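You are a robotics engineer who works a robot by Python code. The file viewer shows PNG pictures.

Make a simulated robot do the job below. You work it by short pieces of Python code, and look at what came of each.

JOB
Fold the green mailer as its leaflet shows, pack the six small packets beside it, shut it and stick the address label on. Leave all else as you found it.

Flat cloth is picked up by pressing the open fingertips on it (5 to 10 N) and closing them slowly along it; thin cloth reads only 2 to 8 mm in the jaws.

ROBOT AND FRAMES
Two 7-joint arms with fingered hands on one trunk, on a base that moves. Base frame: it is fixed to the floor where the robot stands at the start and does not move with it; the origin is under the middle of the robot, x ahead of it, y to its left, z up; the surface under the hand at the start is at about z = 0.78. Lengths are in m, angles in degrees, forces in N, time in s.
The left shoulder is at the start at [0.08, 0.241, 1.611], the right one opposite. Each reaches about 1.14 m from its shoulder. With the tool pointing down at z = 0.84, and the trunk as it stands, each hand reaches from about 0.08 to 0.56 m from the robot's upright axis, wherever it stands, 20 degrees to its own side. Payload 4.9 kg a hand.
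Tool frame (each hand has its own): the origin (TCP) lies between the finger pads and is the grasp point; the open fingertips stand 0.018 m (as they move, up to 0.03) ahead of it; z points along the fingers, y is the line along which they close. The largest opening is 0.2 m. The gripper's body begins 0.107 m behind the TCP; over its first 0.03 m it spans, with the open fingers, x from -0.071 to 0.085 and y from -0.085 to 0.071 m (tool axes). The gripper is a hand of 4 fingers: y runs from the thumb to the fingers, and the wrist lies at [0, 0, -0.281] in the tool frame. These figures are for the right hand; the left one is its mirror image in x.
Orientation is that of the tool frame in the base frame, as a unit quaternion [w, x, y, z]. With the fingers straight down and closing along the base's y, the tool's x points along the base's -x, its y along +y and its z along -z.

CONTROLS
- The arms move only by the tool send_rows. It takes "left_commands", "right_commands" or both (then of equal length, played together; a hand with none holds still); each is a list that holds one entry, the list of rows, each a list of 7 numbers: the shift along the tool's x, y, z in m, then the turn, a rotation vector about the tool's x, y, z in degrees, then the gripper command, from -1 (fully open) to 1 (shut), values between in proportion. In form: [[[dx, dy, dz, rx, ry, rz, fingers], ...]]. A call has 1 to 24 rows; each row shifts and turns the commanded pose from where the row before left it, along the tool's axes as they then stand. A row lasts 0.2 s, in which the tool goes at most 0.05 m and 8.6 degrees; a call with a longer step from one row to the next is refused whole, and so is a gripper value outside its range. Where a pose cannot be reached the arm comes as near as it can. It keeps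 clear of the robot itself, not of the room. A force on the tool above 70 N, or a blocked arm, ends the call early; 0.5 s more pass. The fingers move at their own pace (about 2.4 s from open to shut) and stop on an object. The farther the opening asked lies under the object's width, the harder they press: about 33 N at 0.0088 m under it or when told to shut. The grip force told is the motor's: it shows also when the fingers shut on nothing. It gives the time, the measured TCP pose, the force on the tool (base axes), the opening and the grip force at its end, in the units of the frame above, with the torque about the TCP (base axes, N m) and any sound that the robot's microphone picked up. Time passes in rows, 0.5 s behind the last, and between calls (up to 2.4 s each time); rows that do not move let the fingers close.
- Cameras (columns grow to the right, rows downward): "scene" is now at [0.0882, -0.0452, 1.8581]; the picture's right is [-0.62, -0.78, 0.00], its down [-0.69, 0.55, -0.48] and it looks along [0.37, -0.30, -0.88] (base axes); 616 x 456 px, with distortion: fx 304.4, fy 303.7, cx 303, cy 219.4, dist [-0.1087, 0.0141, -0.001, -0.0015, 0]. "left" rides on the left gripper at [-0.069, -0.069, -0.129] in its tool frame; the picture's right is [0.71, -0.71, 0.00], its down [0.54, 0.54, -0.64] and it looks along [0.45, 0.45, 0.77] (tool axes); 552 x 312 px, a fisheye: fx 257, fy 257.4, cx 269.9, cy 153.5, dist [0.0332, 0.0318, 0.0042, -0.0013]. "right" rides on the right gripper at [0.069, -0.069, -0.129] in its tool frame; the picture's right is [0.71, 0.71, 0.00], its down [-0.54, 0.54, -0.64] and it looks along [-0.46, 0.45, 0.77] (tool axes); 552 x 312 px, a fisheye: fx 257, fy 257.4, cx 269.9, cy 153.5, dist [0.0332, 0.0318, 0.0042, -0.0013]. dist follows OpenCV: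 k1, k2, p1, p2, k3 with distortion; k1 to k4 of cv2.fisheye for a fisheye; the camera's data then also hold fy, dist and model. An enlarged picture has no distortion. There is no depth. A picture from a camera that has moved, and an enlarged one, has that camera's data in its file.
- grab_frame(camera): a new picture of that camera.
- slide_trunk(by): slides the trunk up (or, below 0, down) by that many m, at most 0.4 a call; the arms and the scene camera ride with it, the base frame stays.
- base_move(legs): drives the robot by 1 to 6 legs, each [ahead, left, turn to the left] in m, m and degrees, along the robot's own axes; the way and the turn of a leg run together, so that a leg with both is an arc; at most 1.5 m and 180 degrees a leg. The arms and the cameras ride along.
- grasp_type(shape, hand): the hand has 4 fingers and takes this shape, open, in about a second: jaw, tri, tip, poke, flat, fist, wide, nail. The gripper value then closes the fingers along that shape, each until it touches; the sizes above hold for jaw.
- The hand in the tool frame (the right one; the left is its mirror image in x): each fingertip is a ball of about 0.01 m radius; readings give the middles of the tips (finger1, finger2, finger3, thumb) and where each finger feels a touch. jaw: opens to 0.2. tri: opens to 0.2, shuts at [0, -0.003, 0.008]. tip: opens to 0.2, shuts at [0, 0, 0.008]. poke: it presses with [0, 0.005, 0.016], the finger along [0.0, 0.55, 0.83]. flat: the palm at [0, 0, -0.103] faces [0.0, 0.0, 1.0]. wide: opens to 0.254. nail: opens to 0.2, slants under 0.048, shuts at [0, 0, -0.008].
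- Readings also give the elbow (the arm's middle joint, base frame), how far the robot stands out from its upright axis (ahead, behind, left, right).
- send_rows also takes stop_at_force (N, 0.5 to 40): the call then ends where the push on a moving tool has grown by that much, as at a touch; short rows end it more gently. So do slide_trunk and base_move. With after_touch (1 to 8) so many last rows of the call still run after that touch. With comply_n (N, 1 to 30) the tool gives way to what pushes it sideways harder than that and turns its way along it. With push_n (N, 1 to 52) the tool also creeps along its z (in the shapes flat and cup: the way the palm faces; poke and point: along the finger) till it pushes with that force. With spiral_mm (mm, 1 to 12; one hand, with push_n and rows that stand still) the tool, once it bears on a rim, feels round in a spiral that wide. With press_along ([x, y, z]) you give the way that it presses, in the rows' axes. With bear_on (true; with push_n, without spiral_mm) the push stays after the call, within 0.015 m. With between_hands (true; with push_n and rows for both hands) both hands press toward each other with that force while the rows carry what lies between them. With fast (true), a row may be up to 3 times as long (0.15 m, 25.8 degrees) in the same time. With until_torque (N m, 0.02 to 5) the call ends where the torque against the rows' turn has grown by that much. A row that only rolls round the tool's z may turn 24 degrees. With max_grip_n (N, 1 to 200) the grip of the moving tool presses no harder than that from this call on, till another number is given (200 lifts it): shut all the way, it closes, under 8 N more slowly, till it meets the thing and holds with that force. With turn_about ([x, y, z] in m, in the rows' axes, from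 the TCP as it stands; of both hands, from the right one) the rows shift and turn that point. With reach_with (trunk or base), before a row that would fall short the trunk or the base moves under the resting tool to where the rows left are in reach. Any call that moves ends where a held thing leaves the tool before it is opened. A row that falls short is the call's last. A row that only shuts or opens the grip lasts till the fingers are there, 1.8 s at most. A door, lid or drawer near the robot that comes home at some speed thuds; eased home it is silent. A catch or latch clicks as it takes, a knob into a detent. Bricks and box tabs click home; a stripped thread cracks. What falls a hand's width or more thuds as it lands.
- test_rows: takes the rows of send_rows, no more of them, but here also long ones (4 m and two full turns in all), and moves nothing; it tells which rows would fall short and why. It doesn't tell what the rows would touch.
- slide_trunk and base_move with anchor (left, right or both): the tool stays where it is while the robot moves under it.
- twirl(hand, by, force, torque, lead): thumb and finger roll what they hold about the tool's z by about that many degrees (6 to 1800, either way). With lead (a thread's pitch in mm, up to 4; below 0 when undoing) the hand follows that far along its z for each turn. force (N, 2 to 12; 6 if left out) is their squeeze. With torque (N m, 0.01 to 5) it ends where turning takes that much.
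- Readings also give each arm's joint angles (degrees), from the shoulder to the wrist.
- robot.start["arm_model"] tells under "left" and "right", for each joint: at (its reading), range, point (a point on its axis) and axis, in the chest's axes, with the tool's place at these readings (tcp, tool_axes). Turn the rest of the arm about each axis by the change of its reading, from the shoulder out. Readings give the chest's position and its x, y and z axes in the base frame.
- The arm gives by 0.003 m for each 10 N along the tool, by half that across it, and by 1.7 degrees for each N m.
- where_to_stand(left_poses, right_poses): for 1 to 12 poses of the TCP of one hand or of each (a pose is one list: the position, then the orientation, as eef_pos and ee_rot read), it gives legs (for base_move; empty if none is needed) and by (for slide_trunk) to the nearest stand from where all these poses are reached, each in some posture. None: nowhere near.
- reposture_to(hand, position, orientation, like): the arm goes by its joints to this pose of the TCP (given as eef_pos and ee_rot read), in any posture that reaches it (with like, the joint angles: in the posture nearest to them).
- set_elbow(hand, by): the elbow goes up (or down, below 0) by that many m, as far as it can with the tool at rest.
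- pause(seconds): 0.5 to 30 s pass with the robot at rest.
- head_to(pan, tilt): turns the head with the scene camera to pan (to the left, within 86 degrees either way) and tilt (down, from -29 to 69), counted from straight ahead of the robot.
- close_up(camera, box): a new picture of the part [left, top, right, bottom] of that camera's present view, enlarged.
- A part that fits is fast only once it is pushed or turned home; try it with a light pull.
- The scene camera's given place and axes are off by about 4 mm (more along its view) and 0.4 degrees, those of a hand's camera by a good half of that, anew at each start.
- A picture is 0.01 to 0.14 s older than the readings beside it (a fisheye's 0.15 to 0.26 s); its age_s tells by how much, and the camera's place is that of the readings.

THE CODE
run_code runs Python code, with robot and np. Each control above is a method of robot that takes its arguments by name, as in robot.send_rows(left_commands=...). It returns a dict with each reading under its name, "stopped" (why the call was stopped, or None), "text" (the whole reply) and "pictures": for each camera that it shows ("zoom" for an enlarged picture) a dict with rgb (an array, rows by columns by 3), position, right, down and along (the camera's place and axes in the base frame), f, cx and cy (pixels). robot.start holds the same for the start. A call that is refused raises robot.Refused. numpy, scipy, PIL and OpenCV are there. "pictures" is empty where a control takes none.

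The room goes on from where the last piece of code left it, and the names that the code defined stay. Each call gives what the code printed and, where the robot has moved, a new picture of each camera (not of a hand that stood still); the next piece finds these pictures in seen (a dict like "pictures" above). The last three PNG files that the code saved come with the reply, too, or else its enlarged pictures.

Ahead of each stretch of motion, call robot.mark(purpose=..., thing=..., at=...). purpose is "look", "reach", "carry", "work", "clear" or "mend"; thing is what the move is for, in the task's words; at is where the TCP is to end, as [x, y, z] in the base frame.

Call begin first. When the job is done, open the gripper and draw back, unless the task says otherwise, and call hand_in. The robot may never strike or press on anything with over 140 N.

Request:
begin()

```text
The code runs in /workdir/runs/start0.
time_s: 0.0
left_eef_pos: [0.581, -0.0896, 1.0675]
left_ee_rot: [-0.001, 0.001, 1.0, 0.002]
left_force: [0.1, -0.2, 0.0]
left_wrist_torque: [0.0, 0.01, 0.0]
left_gripper_width: 0.1996
left_grasp_force: 0.1
left_shape: jaw
left_fingertips: [[-0.1104, 0.0002, 0.0081], [0.0002, 0.1102, 0.0083], [0.11, -0.0005, 0.0086], [0.0, -0.1098, 0.0082]]
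left_joint angles: [-30.3, 21.9, -4.1, 93.6, 1.7, -115.2, 124.9]
left_elbow: [0.2558, 0.1342, 1.2115]
right_eef_pos: [0.5104, -0.6345, 0.9822]
right_ee_rot: [-0.001, 0.0, 1.0, 0.002]
right_force: [-0.3, 0.4, -1.0]
right_wrist_torque: [0.0, -0.01, 0.01]
right_gripper_width: 0.2002
right_grasp_force: 0.1
right_shape: jaw
right_fingertips: [[0.1089, -0.0002, 0.0077], [0.0003, 0.1083, 0.0077], [-0.1087, 0.0005, 0.0085], [0.0001, -0.111, 0.0083]]
right_joint angles: [60.5, 17.9, -23.1, 88.8, 7.2, -105.1, -126.5]
right_elbow: [0.1791, -0.3836, 1.1971]
trunk travel left (down, up): [-0.628, 0.212]
robot x, y, heading: [-0.0003, 0.0057, 0.0]
stands out: [0.702, 0.3, 0.344, 0.755]
chest position: [0.0062, -0.0042, 1.6114]
chest axes: [[1.0, 0.0001, -0.0035], [-0.0001, 1.0, 0.0024], [0.0035, -0.0024, 1.0]]
head pan, tilt: [-38.3, 61.3]
at 0 s; pictures: scene, right, left
```

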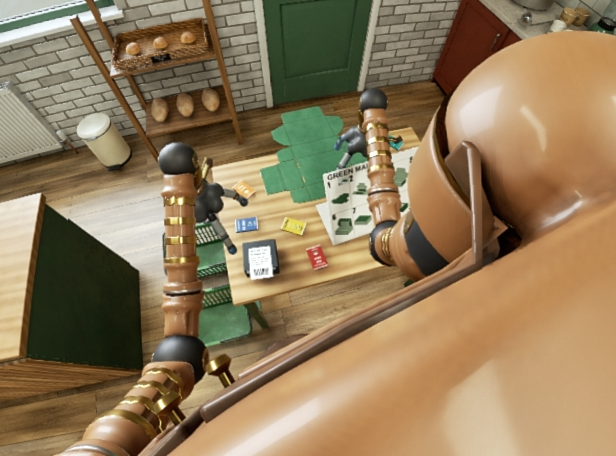

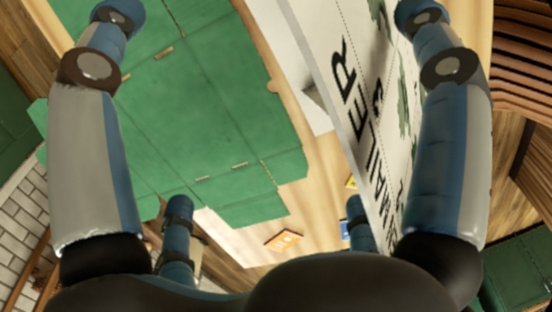

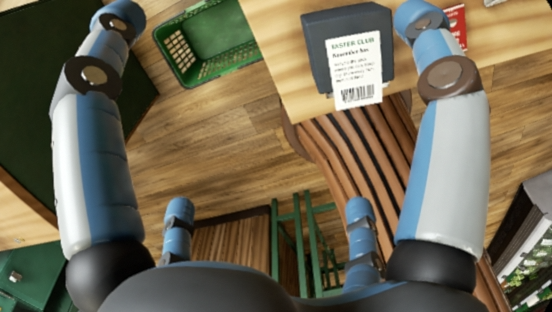

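```python
from PIL import Image
print(robot.start.keys())
for k,v in robot.start['pictures'].items():
    print(k,{a:(b if a!='rgb' else b.shape) for a,b in v.items()})
r=robot.close_up(camera='scene',box=[300,140,430,250])
z=r['pictures']['zoom']; print({a:(b if a!='rgb' else b.shape) for a,b in z.items()})
Image.fromarray(z['rgb']).save('a.png')
r=robot.close_up(camera='scene',box=[190,90,440,310])
Image.fromarray(r['pictures']['zoom']['rgb']).save('b.png')
print(robot.start['arm_model'])
```

```text
dict_keys(['stopped', 'text', 'time_s', 'left_eef_pos', 'left_ee_rot', 'left_force', 'left_wrist_torque', 'left_gripper_width', 'left_grasp_force', 'left_shape', 'left_fingertips', 'left_joint angles', 'left_elbow', 'right_eef_pos', 'right_ee_rot', 'right_force', 'right_wrist_torque', 'right_gripper_width', 'right_grasp_force', 'right_shape', 'right_fingertips', 'right_joint angles', 'right_elbow', 'trunk travel left (down, up)', 'robot x, y, heading', 'stands out', 'chest position', 'chest axes', 'head pan, tilt', 'pictures', 'arm_model'])
scene {'position': array([ 0.0882, -0.0452,  1.8581]), 'right': array([-6.203e-01, -7.843e-01,  3.000e-04]), 'down': array([-0.6897,  0.5453, -0.4764]), 'along': array([ 0.3735, -0.2958, -0.8792]), 'f': 304.4, 'cx': 303.0, 'cy': 219.4, 'fy': 303.7, 'dist': array([-0.1087,  0.0141, -0.001 , -0.0015,  0.    ]), 'model': 'radial', 'age_s': 0.102, 'rgb': (456, 616, 3)}
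right {'position': array([ 0.4405, -0.702 ,  1.1107]), 'right': array([-7.075e-01,  7.067e-01,  7.000e-04]), 'down': array([0.5419, 0.5417, 0.6426]), 'along': array([ 0.4538,  0.455 , -0.7662]), 'f': 257.0, 'cx': 269.9, 'cy': 153.5, 'fy': 257.4, 'dist': array([ 0.0332,  0.0318,  0.0042, -0.0013]), 'model': 'fisheye', 'age_s': 0.206, 'rgb': (312, 552, 3)}
left {'position': array([ 0.6496, -0.1611,  1.1969]), 'right': array([-7.073e-01, -7.069e-01, -1.000e-04]), 'down': array([-0.5407,  0.541 ,  0.6442]), 'along': array([-0.4553,  0.4556, -0.7649]), 'f': 257.0, 'cx': 269.9, 'cy': 153.5, 'fy': 257.4, 'dist': array([ 0.0332,  0.0318,  0.0042, -0.0013]), 'model': 'fisheye', 'age_s': 0.222, 'rgb': (312, 552, 3)}
{'position': array([ 0.0882, -0.0452,  1.8581]), 'right': array([-6.203e-01, -7.843e-01,  3.000e-04]), 'down': array([-0.6897,  0.5453, -0.4764]), 'along': array([ 0.3735, -0.2958, -0.8792]), 'f': 1225.3, 'cx': 50.9, 'cy': 329.0, 'age_s': 0.102, 'rgb': (456, 616, 3)}
{'left': {'at': [-30.31, 21.86, -4.12, 93.57, 1.68, -115.21, 124.86], 'range': [[-107.0, 107.0], [-66.0, 124.0], [-147.0, 147.0], [2.0, 147.0], [-164.0, 164.0], [-115.0, 115.0], [-172.0, 172.0]], 'point': [[0.0739, 0.245, 0.1101], [0.0743, 0.2448, -0.0002], [0.1179, 0.2193, -0.1245], [0.2511, 0.1379, -0.399], [0.3642, 0.0606, -0.3792], [0.5719, -0.0841, -0.2578], [0.5723, -0.0844, -0.3278]], 'axis': [[-0.0035, 0.0024, 1.0], [-0.5047, -0.8633, 0.0003], [-0.3247, 0.1901, 0.9265], [-0.5608, -0.8275, -0.0268], [-0.7399, 0.5154, -0.4323], [-0.5715, -0.8206, -0.0003], [-0.0059, 0.0038, 1.0]], 'slides': [False, False, False, False, False, False, False], 'tcp': [0.5735, -0.0852, -0.5385], 'tool_axes': [[-1.0, -0.0001, -0.0059], [-0.0001, 1.0, -0.0038], [0.0059, -0.0038, -1.0]]}, 'right': {'at': [60.52, 17.89, -23.13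, 88.82, 7.2, -105.07, -126.5], 'range': [[-107.0, 107.0], [-66.0, 124.0], [-147.0, 147.0], [2.0, 147.0], [-164.0, 164.0], [-115.0, 115.0], [-172.0, 172.0]], 'point': [[0.0739, -0.2368, 0.1113], [0.0743, -0.2371, 0.001], [0.095, -0.2733, -0.1265], [0.1753, -0.3812, -0.4122], [0.2834, -0.4676, -0.4165], [0.5008, -0.6286, -0.3416], [0.5012, -0.6289, -0.4116]], 'axis': [[0.0035, -0.0024, -1.0], [-0.8705, -0.4921, -0.0019], [0.1545, -0.2697, -0.9505], [-0.6171, -0.7776, 0.1203], [0.7746, -0.5734, 0.2669], [-0.5949, -0.8038, -0.0005], [0.0061, -0.0039, -1.0]], 'slides': [False, False, False, False, False, False, False], 'tcp': [0.5025, -0.6297, -0.6223], 'tool_axes': [[-1.0, 0.0001, -0.0061], [0.0001, 1.0, -0.0039], [0.0061, -0.0039, -1.0]]}}
at 0 s; pictures: a.png, b.png
```

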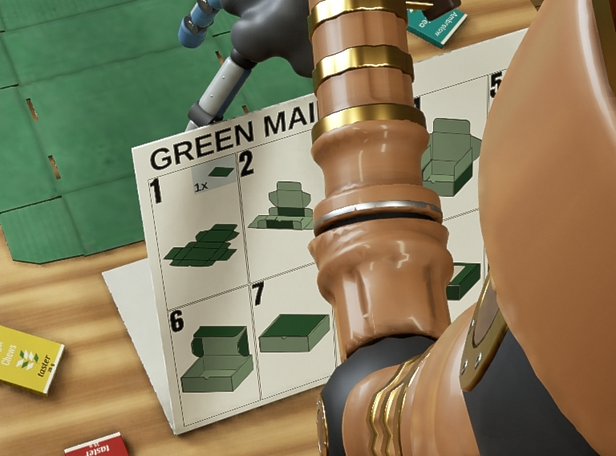

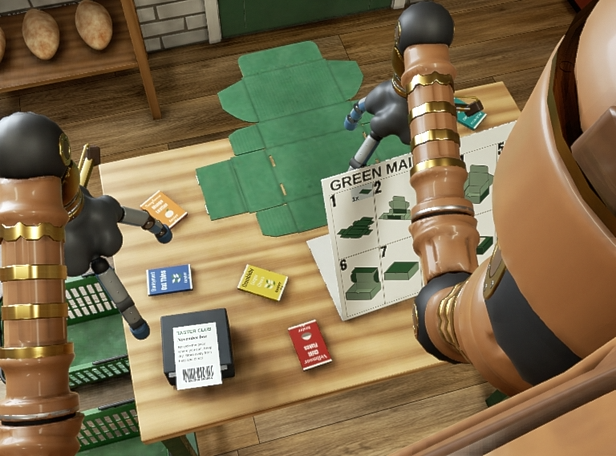

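```python
import cv2
from scipy.spatial.transform import Rotation as Rot
from PIL import ImageDraw
def proj(c,P):
    P=np.atleast_2d(np.array(P,float))-c['position']
    x=P@c['right'];y=P@c['down'];z=P@c['along']
    m=c.get('model')
    fy=c.get('fy',c['f'])
    if m=='fisheye':
        r=np.hypot(x,y)+1e-12;th=np.arctan2(r,z);k=c['dist']
        td=th*(1+k[0]*th**2+k[1]*th**4+k[2]*th**6+k[3]*th**8)
        u=x/r*td;v=y/r*td
        bad=th>1.6
    else:
        zz=np.where(z>1e-6,z,1e-6)
        u=x/zz;v=y/zz;bad=z<1e-6
        if 'dist' in c:
            k=c['dist'];r2=u*u+v*v;bad=bad|(r2>3.0)
            s=1+k[0]*r2+k[1]*r2**2+k[4]*r2**3
            u,v=u*s+2*k[2]*u*v+k[3]*(r2+2*u*u),v*s+k[2]*(r2+2*v*v)+2*k[3]*u*v
    o=np.stack([u*c['f']+c['cx'],v*fy+c['cy']],1);o[bad]=-1e4
    return o
def ray(c,uv):
    uv=np.atleast_2d(np.array(uv,float));fy=c.get('fy',c['f'])
    u=(uv[:,0]-c['cx'])/c['f'];v=(uv[:,1]-c['cy'])/fy
    if c.get('model')=='fisheye':
        td=np.hypot(u,v)+1e-12;th=td.copy();k=c['dist']
        for i in range(20):
            f=th*(1+k[0]*th**2+k[1]*th**4+k[2]*th**6+k[3]*th**8)-td
            d=1+3*k[0]*th**2+5*k[1]*th**4+7*k[2]*th**6+9*k[3]*th**8
            th=th-f/d
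        D=np.stack([u/td*np.sin(th),v/td*np.sin(th),np.cos(th)],1)
    else:
        if 'dist' in c:
            k=c['dist'];u0,v0=u.copy(),v.copy()
            for i in range(50):
                r2=u*u+v*v;s=1+k[0]*r2+k[1]*r2**2+k[4]*r2**3
                u,v=(u0-2*k[2]*u*v-k[3]*(r2+2*u*u))/s,(v0-k[2]*(r2+2*v*v)-2*k[3]*u*v)/s
        D=np.stack([u,v,np.ones_like(u)],1)
    W=D@np.stack([c['right'],c['down'],c['along']])
    return W/np.linalg.norm(W,axis=1)[:,None]
def back(c,uv,z=0.78):
    d=ray(c,uv);t=(z-c['position'][2])/d[:,2]
    return c['position']+d*t[:,None]
def tri(obs):
    A=np.zeros((3,3));b=np.zeros(3)
    for c,uv in obs:
        d=ray(c,uv)[0];M=np.eye(3)-np.outer(d,d);A+=M;b+=M@c['position']
    p=np.linalg.solve(A,b)
    return p,[np.round(np.linalg.norm(np.cross(p-c['position'],ray(c,uv)[0])),4) for c,uv in obs]
def planeview(c,O,U,V,w,h,res):
    # image x along U, image y along V, starting at O
    jj,ii=np.meshgrid(np.arange(int(w/res)),np.arange(int(h/res)))
    P=np.array(O)+jj.reshape(-1,1)*res*np.array(U)+ii.reshape(-1,1)*res*np.array(V)
    uv=proj(c,P).astype(np.float32)
    return cv2.remap(c['rgb'],uv[:,0].reshape(jj.shape),uv[:,1].reshape(jj.shape),cv2.INTER_CUBIC)
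def top(c,x0,x1,y0,y1,z=0.78,res=0.001,grid=0.1):
    im=planeview(c,[x1,y1,z],[0,-1,0],[-1,0,0],y1-y0,x1-x0,res)
    I=Image.fromarray(im);d=ImageDraw.Draw(I)
    if grid:
        for x in np.arange(np.ceil(x0/grid)*grid,x1,grid):
            d.line([(0,(x1-x)/res),(I.size[0],(x1-x)/res)],fill=(0,255,255),width=1);d.text((2,(x1-x)/res),'%.2f'%x,fill=(255,0,0))
        for y in np.arange(np.ceil(y0/grid)*grid,y1,grid):
            d.line([((y1-y)/res,0),((y1-y)/res,I.size[1])],fill=(0,255,255),width=1);d.text(((y1-y)/res+2,2),'%.2f'%y,fill=(255,0,0))
    return I
np.set_printoptions(precision=4,suppress=True,linewidth=150)
c=robot.start['pictures']['scene']
top(c,0.0,1.3,-1.2,0.3,res=0.0015).save('a.png')
r=robot.close_up(camera='right',box=[120,0,400,260]);Image.fromarray(r['pictures']['zoom']['rgb']).save('b.png')
top(robot.start['pictures']['right'],0.2,1.2,-1.0,0.1,res=0.0012).save('c.png')
```

```text
at 0 s; pictures: a.png, b.png, c.png
```

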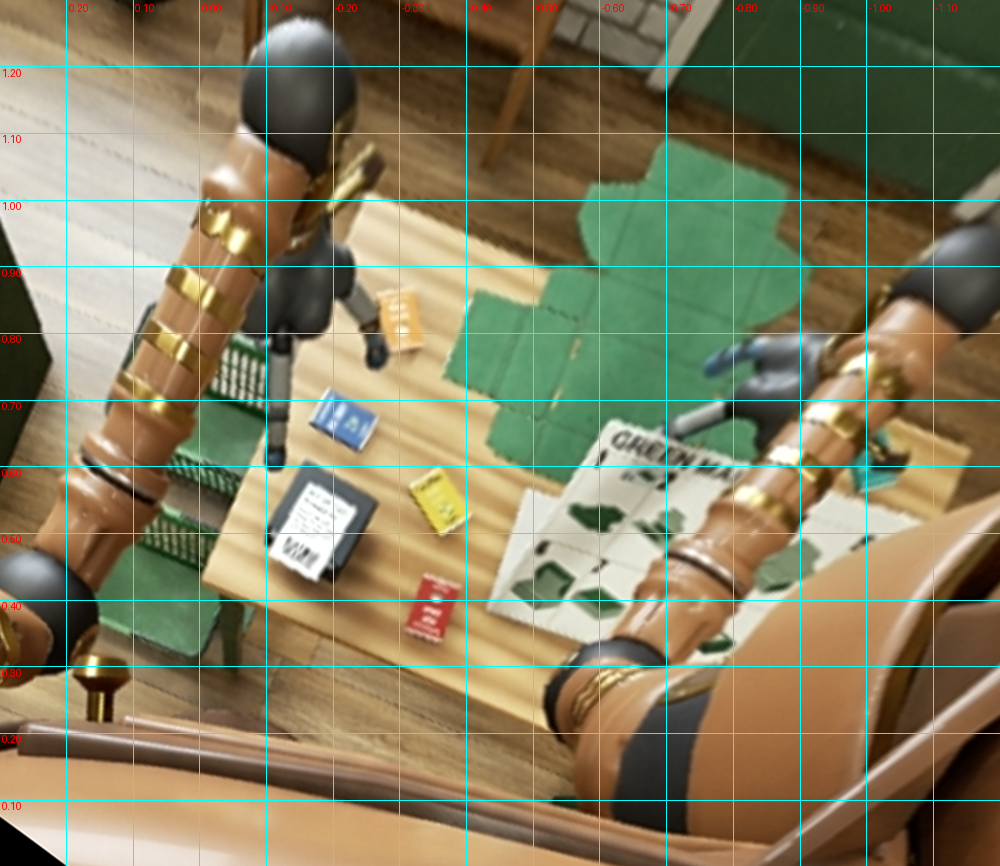

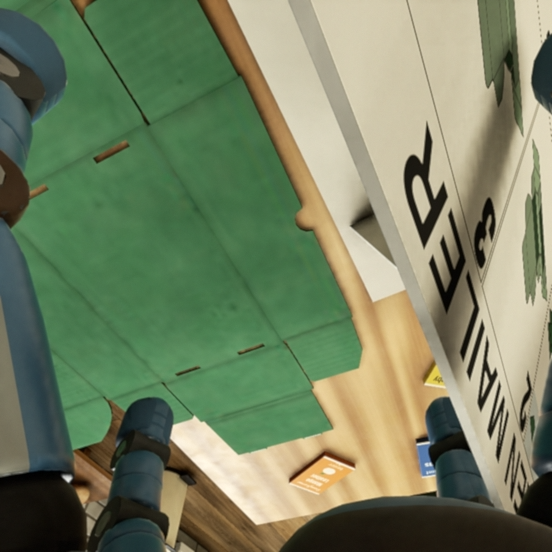

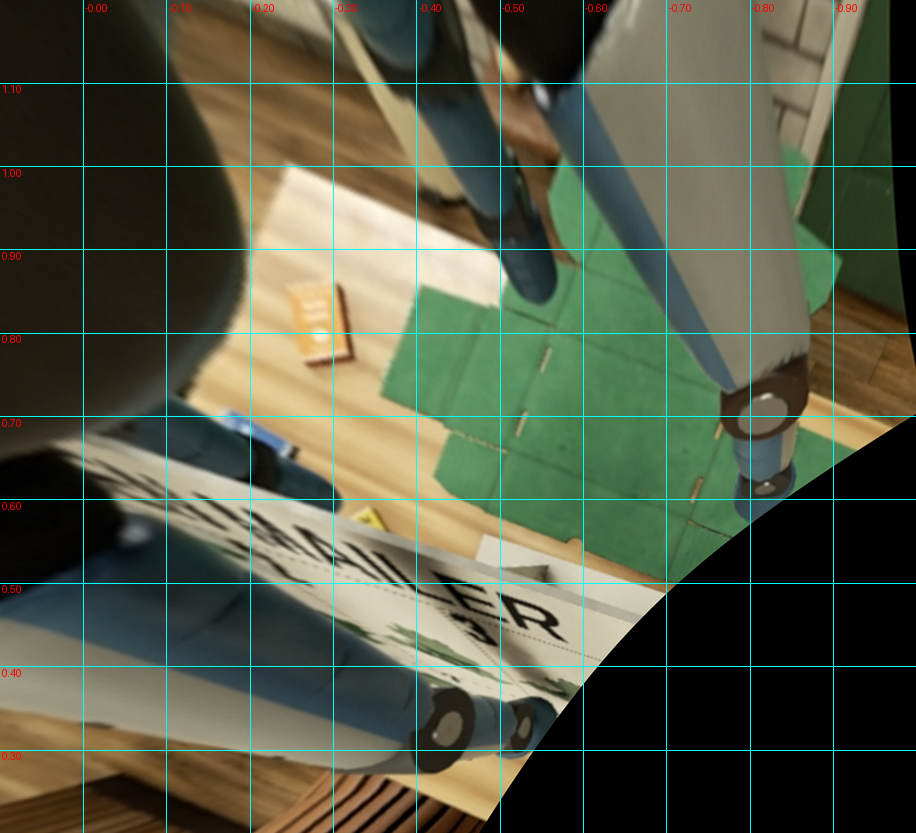

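```python
def zoom(cam,box,name=None,scale=1):
    z=robot.close_up(camera=cam,box=box)['pictures']['zoom']
    if name:
        I=Image.fromarray(z['rgb'])
        if scale!=1: I=I.resize((int(I.size[0]*scale),int(I.size[1]*scale)),Image.LANCZOS)
        I.save(name)
    return z
z1=zoom('scene',[322,170,392,245],'a.png',2)
z2=zoom('scene',[370,135,440,225],'b.png',2)
z3=zoom('scene',[225,215,325,290],'c.png',2)
```

```text
at 0 s; pictures: a.png, b.png, c.png
```

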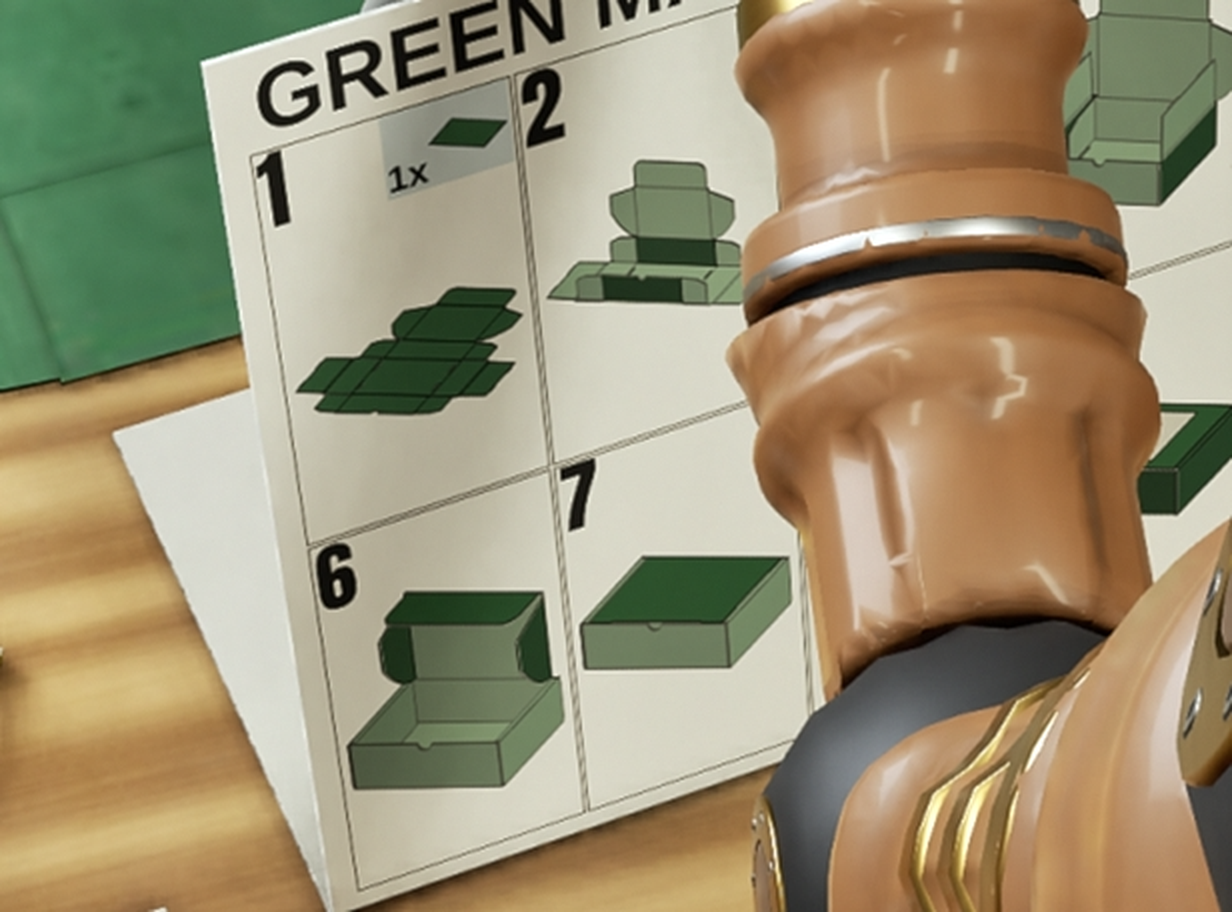

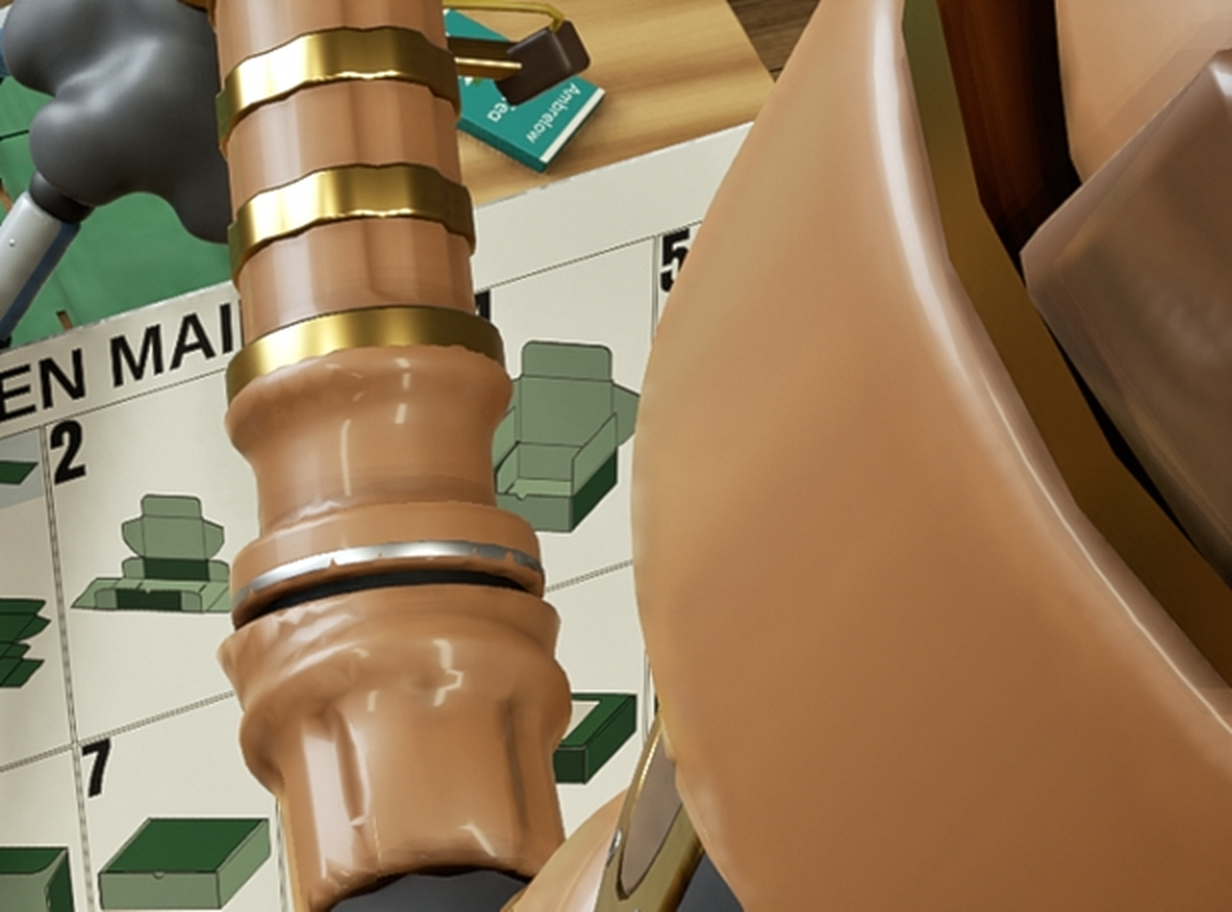

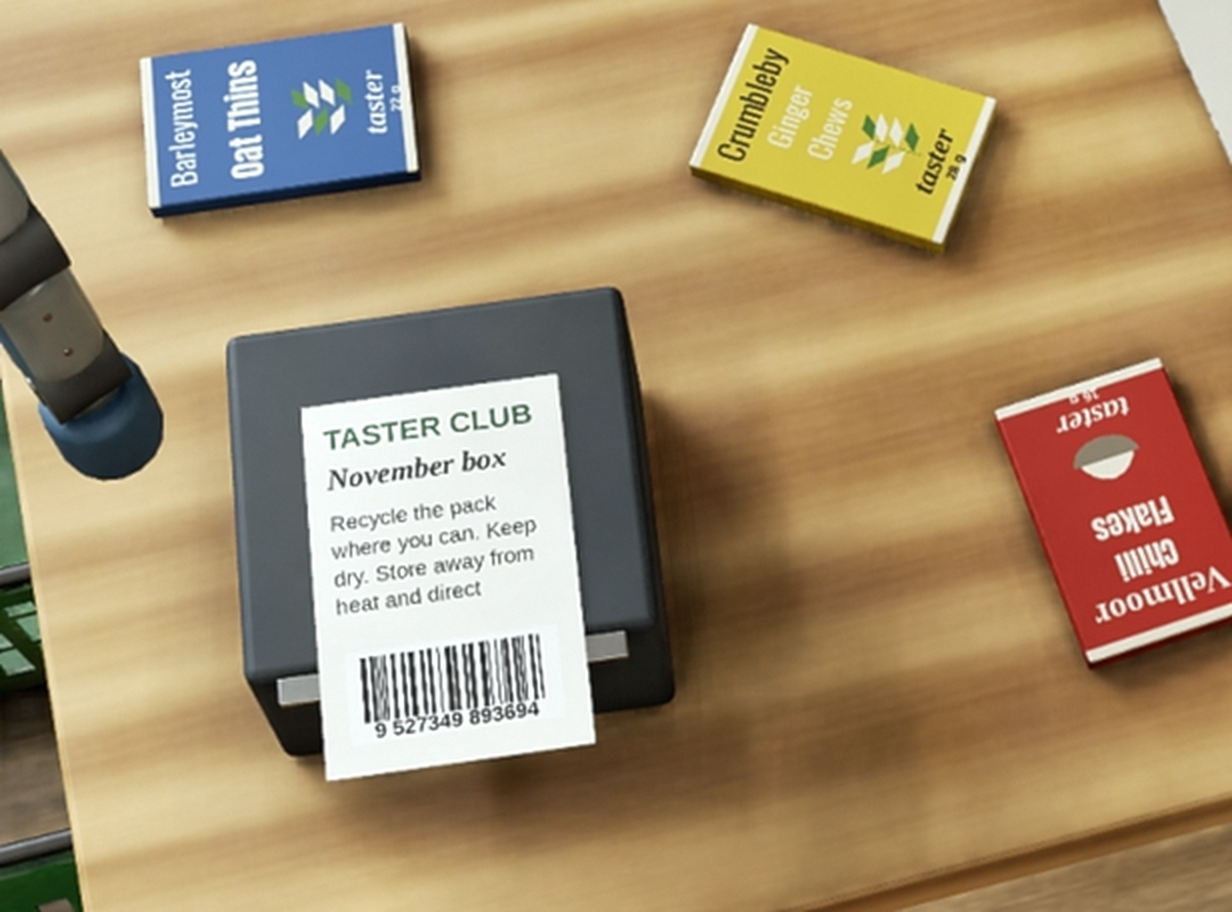

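```python
zs1=zoom('scene',[255,135,345,205],'a.png',2)
zs2=zoom('scene',[265,100,355,170],'b.png',2)
zr1=zoom('right',[170,130,330,270],'c.png',2)
for z in (zs1,zs2,zr1): print(z['rgb'].shape,z['f'],z['cx'],z['cy'],z['along'])
```

```text
(456, 616, 3) 1952.1 327.1 547.8 [ 0.3735 -0.2958 -0.8792]
(456, 616, 3) 1912.5 262.0 767.1 [ 0.3735 -0.2958 -0.8792]
(552, 552, 3) 803.0 348.3 111.4 [ 0.4538  0.455  -0.7662]
at 0 s; pictures: a.png, b.png, c.png
```

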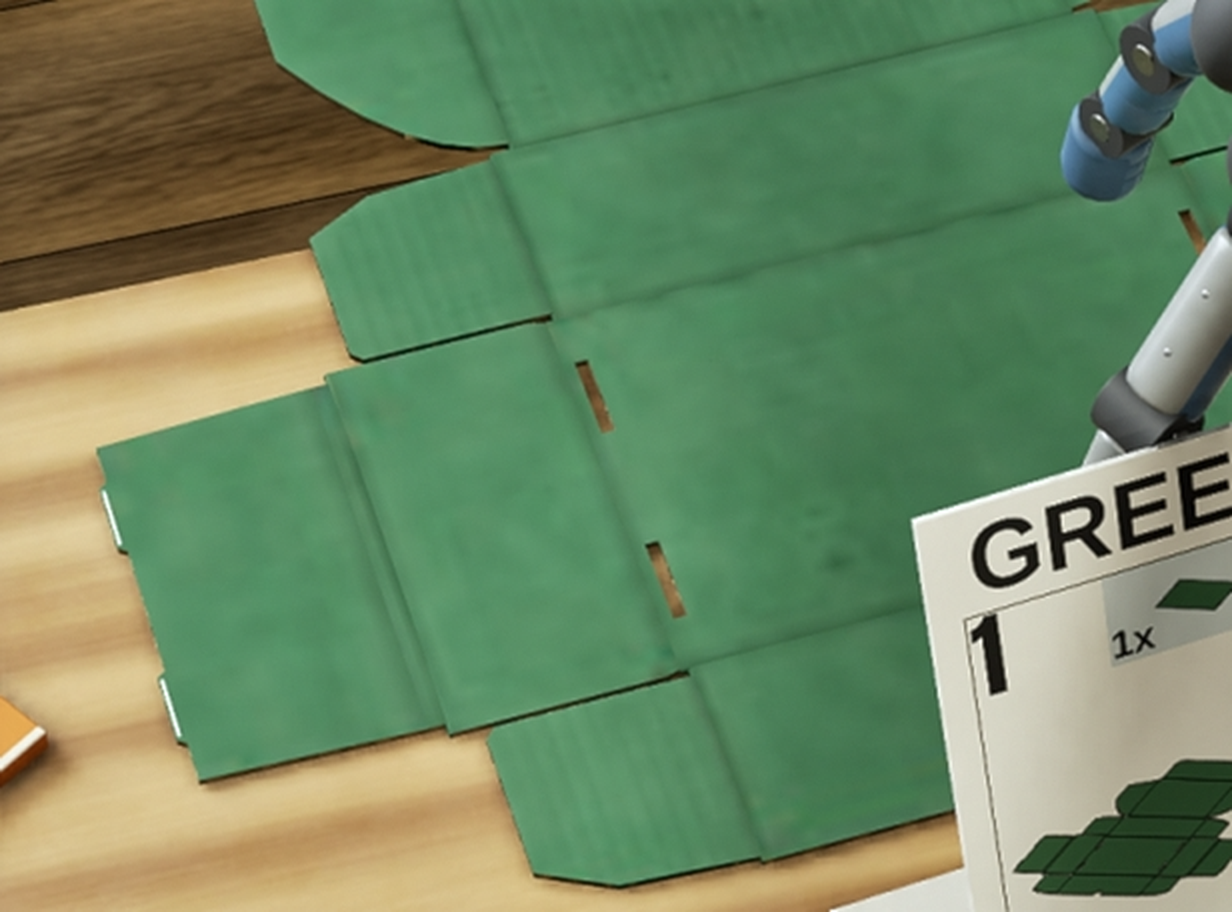

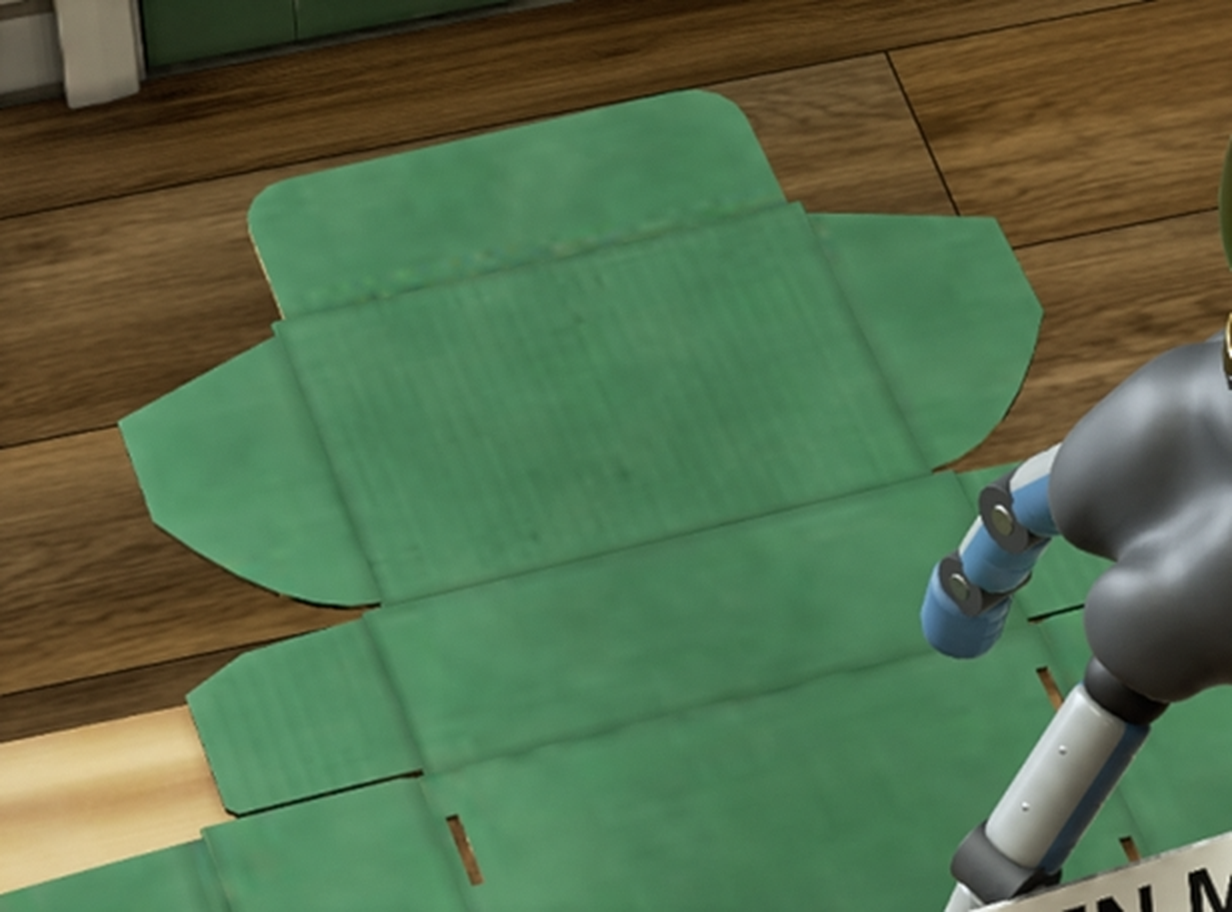

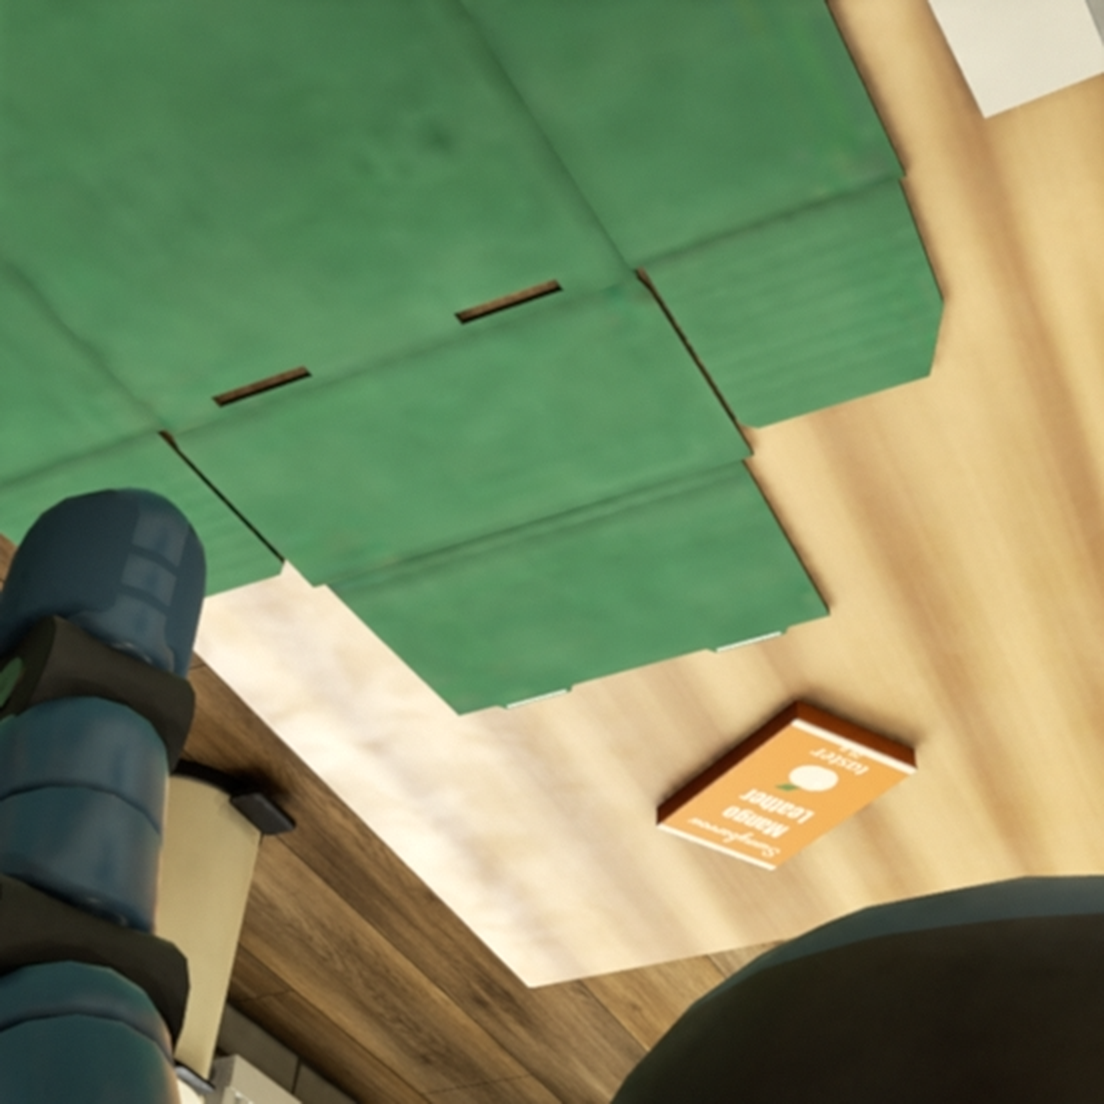

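```python
def h(p,s=2): return (np.array(p,float)+0.5)/s-0.5
pairs={'inner far':((97,449),(459,715)),'inner near':((200,779),(829,612)),'outer far':((326,375),(314,586)),'outer near':((449,735),(753,455)),
'base far':((551,318),(161,433)),'base near':((688,673),(637,270)),'ear near':((535,875),(930,375)),'ear near2':((620,885),(944,301)),'front corner':((763,861),(905,176)),
'slotfar a':((580,362),(216,401)),'slotnear b':((678,617),(560,285))}
for k,(a,b) in pairs.items():
    p,e=tri([(zs1,h(a)),(zr1,h(b))]);print(k,p,e,back(zs1,h(a),0.782)[0],back(zr1,h(b),0.782)[0])
S0=robot.start['pictures']['scene'];R0=robot.start['pictures']['right'];L0=robot.start['pictures']['left']
print(back(zs2,[h(p) for p in [(381,605),(932,471),(274,324),(802,203),(119,423),(152,518),(995,217),(1042,312),(270,186),(700,90),(365,614),(955,473),(421,773),(1030,620),(187,697)]],0.782))
```

```text
inner far [ 0.8545 -0.4097  0.789 ] [np.float64(0.0032), np.float64(0.0032)] [ 0.8633 -0.4138  0.782 ] [ 0.8587 -0.4042  0.782 ]
inner near [ 0.7229 -0.3607  0.7884] [np.float64(0.0034), np.float64(0.0034)] [ 0.7306 -0.3637  0.782 ] [ 0.7241 -0.3552  0.782 ]
outer far [ 0.8318 -0.4898  0.7887] [np.float64(0.0035), np.float64(0.0035)] [ 0.8404 -0.4947  0.782 ] [ 0.8347 -0.4857  0.782 ]
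outer near [ 0.6866 -0.4346  0.7889] [np.float64(0.0029), np.float64(0.0029)] [ 0.6938 -0.4381  0.782 ] [ 0.6881 -0.4298  0.782 ]
base far [ 0.8032 -0.5658  0.7895] [np.float64(0.0033), np.float64(0.0033)] [ 0.8119 -0.5716  0.782 ] [ 0.8069 -0.5624  0.782 ]
base near [ 0.6566 -0.5109  0.7901] [np.float64(0.0028), np.float64(0.0028)] [ 0.6642 -0.5154  0.782 ] [ 0.6586 -0.5066  0.782 ]
ear near [ 0.6265 -0.4241  0.7896] [np.float64(0.0025), np.float64(0.0025)] [ 0.6331 -0.4273  0.782 ] [ 0.628  -0.4184  0.782 ]
ear near2 [ 0.6061 -0.4432  0.7895] [np.float64(0.003), np.float64(0.003)] [ 0.6131 -0.4466  0.782 ] [ 0.6065 -0.4382  0.782 ]
front corner [ 0.5847 -0.4847  0.7903] [np.float64(0.0027), np.float64(0.0027)] [ 0.5915 -0.4885  0.782 ] [ 0.5855 -0.4799  0.782 ]
slotfar a [ 0.7813 -0.5619  0.7891] [np.float64(0.0037), np.float64(0.0037)] [ 0.7901 -0.5676  0.782 ] [ 0.7836 -0.5586  0.782 ]
slotnear b [ 0.6757 -0.522   0.7903] [np.float64(0.0033), np.float64(0.0033)] [ 0.684  -0.5269  0.782 ] [ 0.6776 -0.5178  0.782 ]
[[ 0.8838 -0.6075  0.782 ]
 [ 0.8077 -0.8105  0.782 ]
 [ 1.0225 -0.6613  0.782 ]
 [ 0.946  -0.8637  0.782 ]
 [ 1.0175 -0.5843  0.782 ]
 [ 0.9707 -0.5662  0.782 ]
 [ 0.893  -0.9183  0.782 ]
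 [ 0.8433 -0.8983  0.782 ]
 [ 1.0837 -0.7047  0.782 ]
 [ 1.0201 -0.8728  0.782 ]
 [ 0.884  -0.6003  0.782 ]
 [ 0.8015 -0.8166  0.782 ]
 [ 0.8121 -0.5709  0.782 ]
 [ 0.7301 -0.7903  0.782 ]
 [ 0.8927 -0.5257  0.782 ]]
at 0 s; pictures: none, as the robot has not moved
```

```python
zl=zoom('left',[240,40,480,280],'a.png',2)
top(L0,-0.5,0.7,-0.7,0.5,z=0.0,res=0.0015).save('b.png')
top(L0,0.2,0.8,-0.5,0.1,z=0.78,res=0.0008).save('c.png')
th=np.radians(-20.6);E1=np.array([np.cos(th),np.sin(th),0]);E2=np.array([-np.sin(th),np.cos(th),0])
def uv_(p): p=np.atleast_2d(p);return np.stack([p@E1,p@E2,p[:,2]],1)
bl=back(z1,h((330,910)),0.785);print('leaflet bl',uv_(bl),'foot back',uv_(back(z1,h((113,432)),0.785)))
for z in (0.95,0.98,1.0,1.02,1.05): print(z,uv_(back(z1,h((202,62)),z)))
print(uv_(back(S0,[(235,303),(210,163),(412,127),(380,265)],0.785)))
print(uv_([[0.8069,-0.5624,0.78],[0.6586,-0.5066,0.78],[0.5855,-0.4799,0.78],[0.725,-0.783,0.78]]))
```

```text
leaflet bl [[ 0.509  -0.2667  0.785 ]] foot back [[ 0.6991 -0.2583  0.785 ]]
0.95 [[ 0.7242 -0.2895  0.95  ]]
0.98 [[ 0.7035 -0.2803  0.98  ]]
1.0 [[ 0.6898 -0.2741  1.    ]]
1.02 [[ 0.676 -0.268  1.02 ]]
1.05 [[ 0.6553 -0.2588  1.05  ]]
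[[ 0.4046  0.1422  0.785 ]
 [ 1.0569  0.1229  0.785 ]
 [ 0.9839 -0.8619  0.785 ]
 [ 0.3788 -0.4043  0.785 ]]
[[ 0.9532 -0.2425  0.78  ]
 [ 0.7947 -0.2425  0.78  ]
 [ 0.7169 -0.2432  0.78  ]
 [ 0.9541 -0.4778  0.78  ]]
at 0 s; pictures: a.png, b.png, c.png
```

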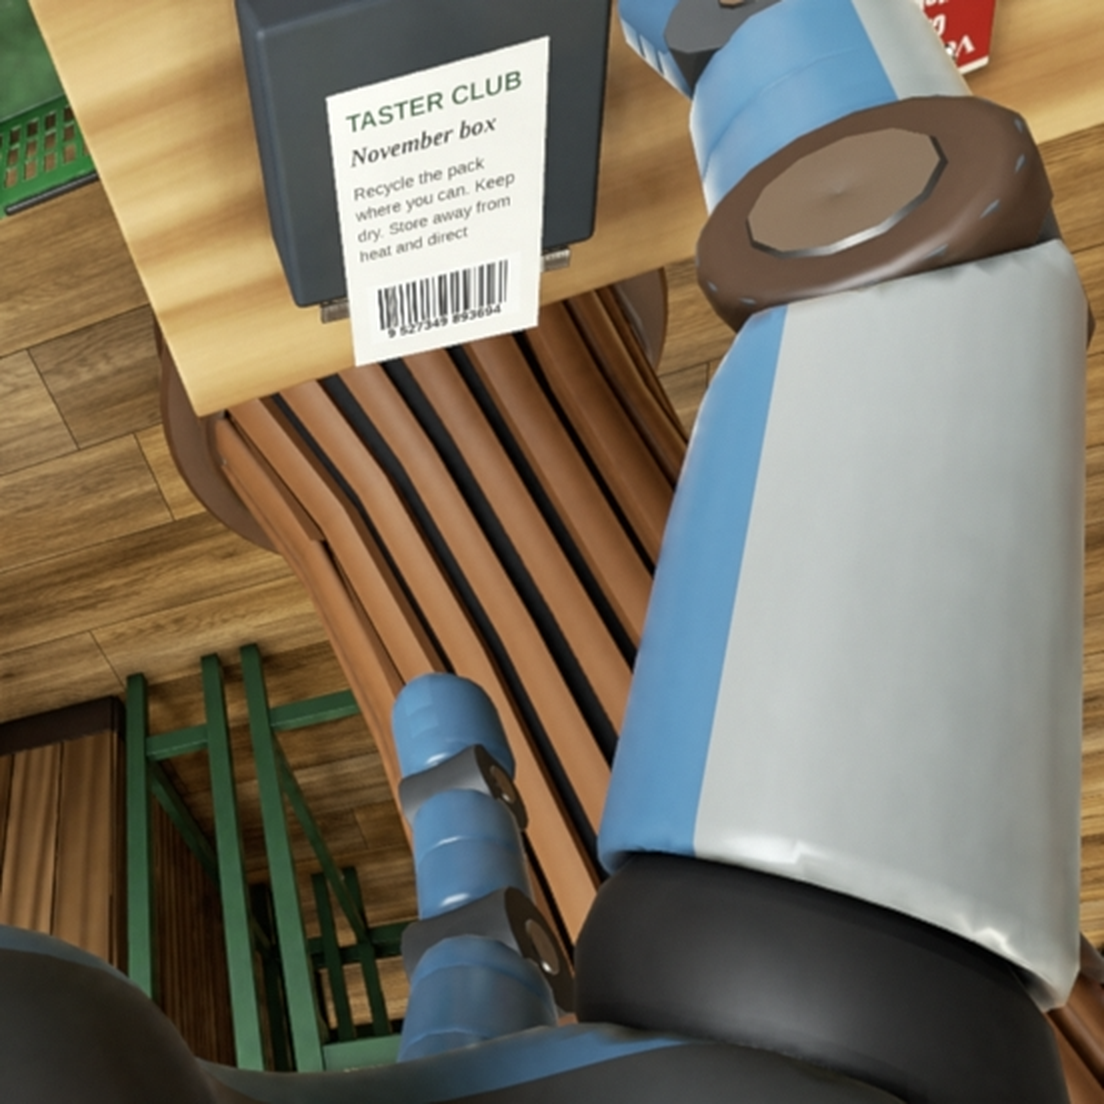

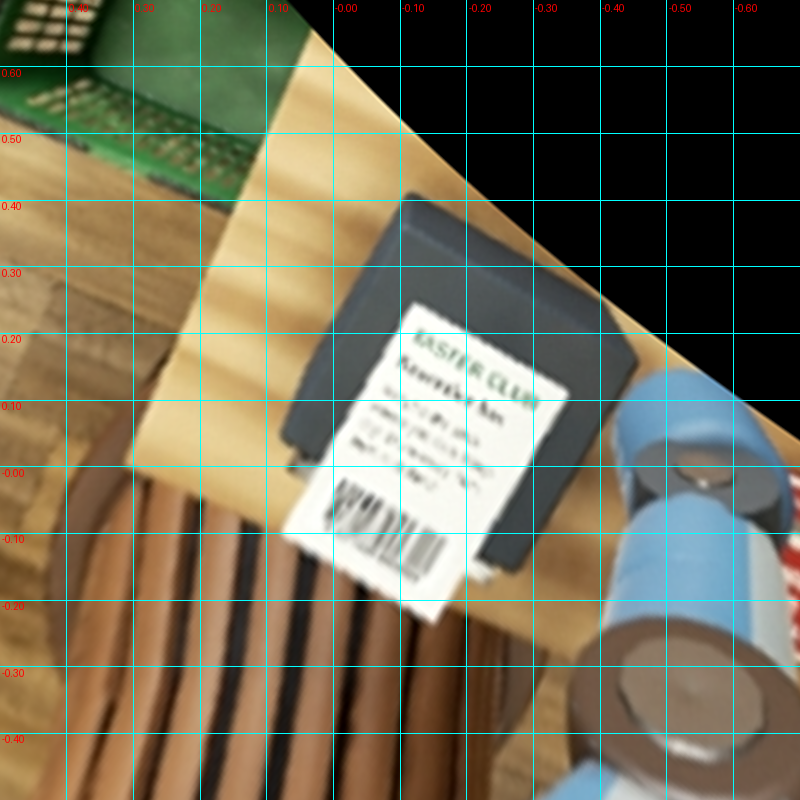

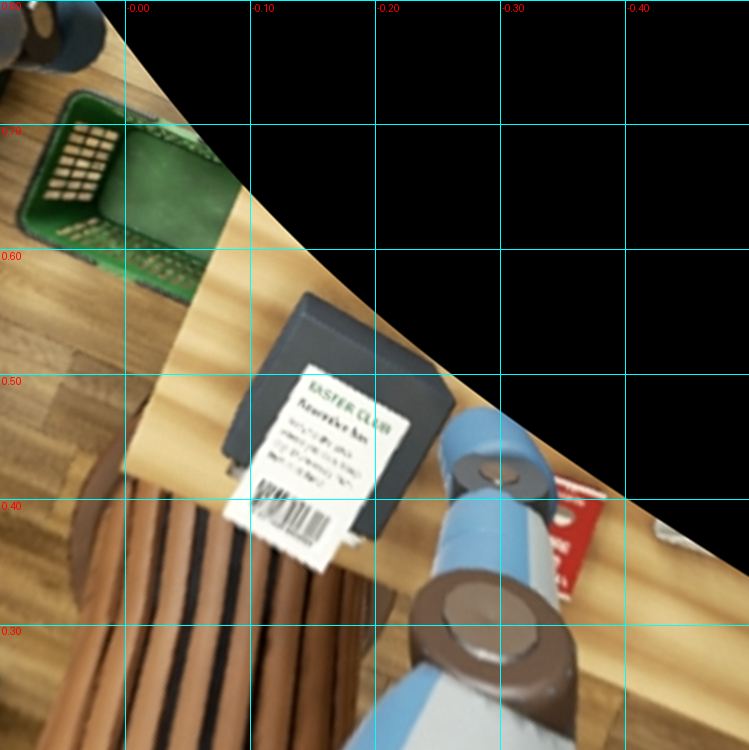

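```python
zr2=zoom('right',[240,0,480,260],'a.png',2)
zs3=zoom('scene',[315,120,405,190],'b.png',2)
Image.fromarray(R0['rgb']).resize((1104,624),Image.LANCZOS).save('c.png')
```

```text
at 0 s; pictures: a.png, b.png, c.png
```

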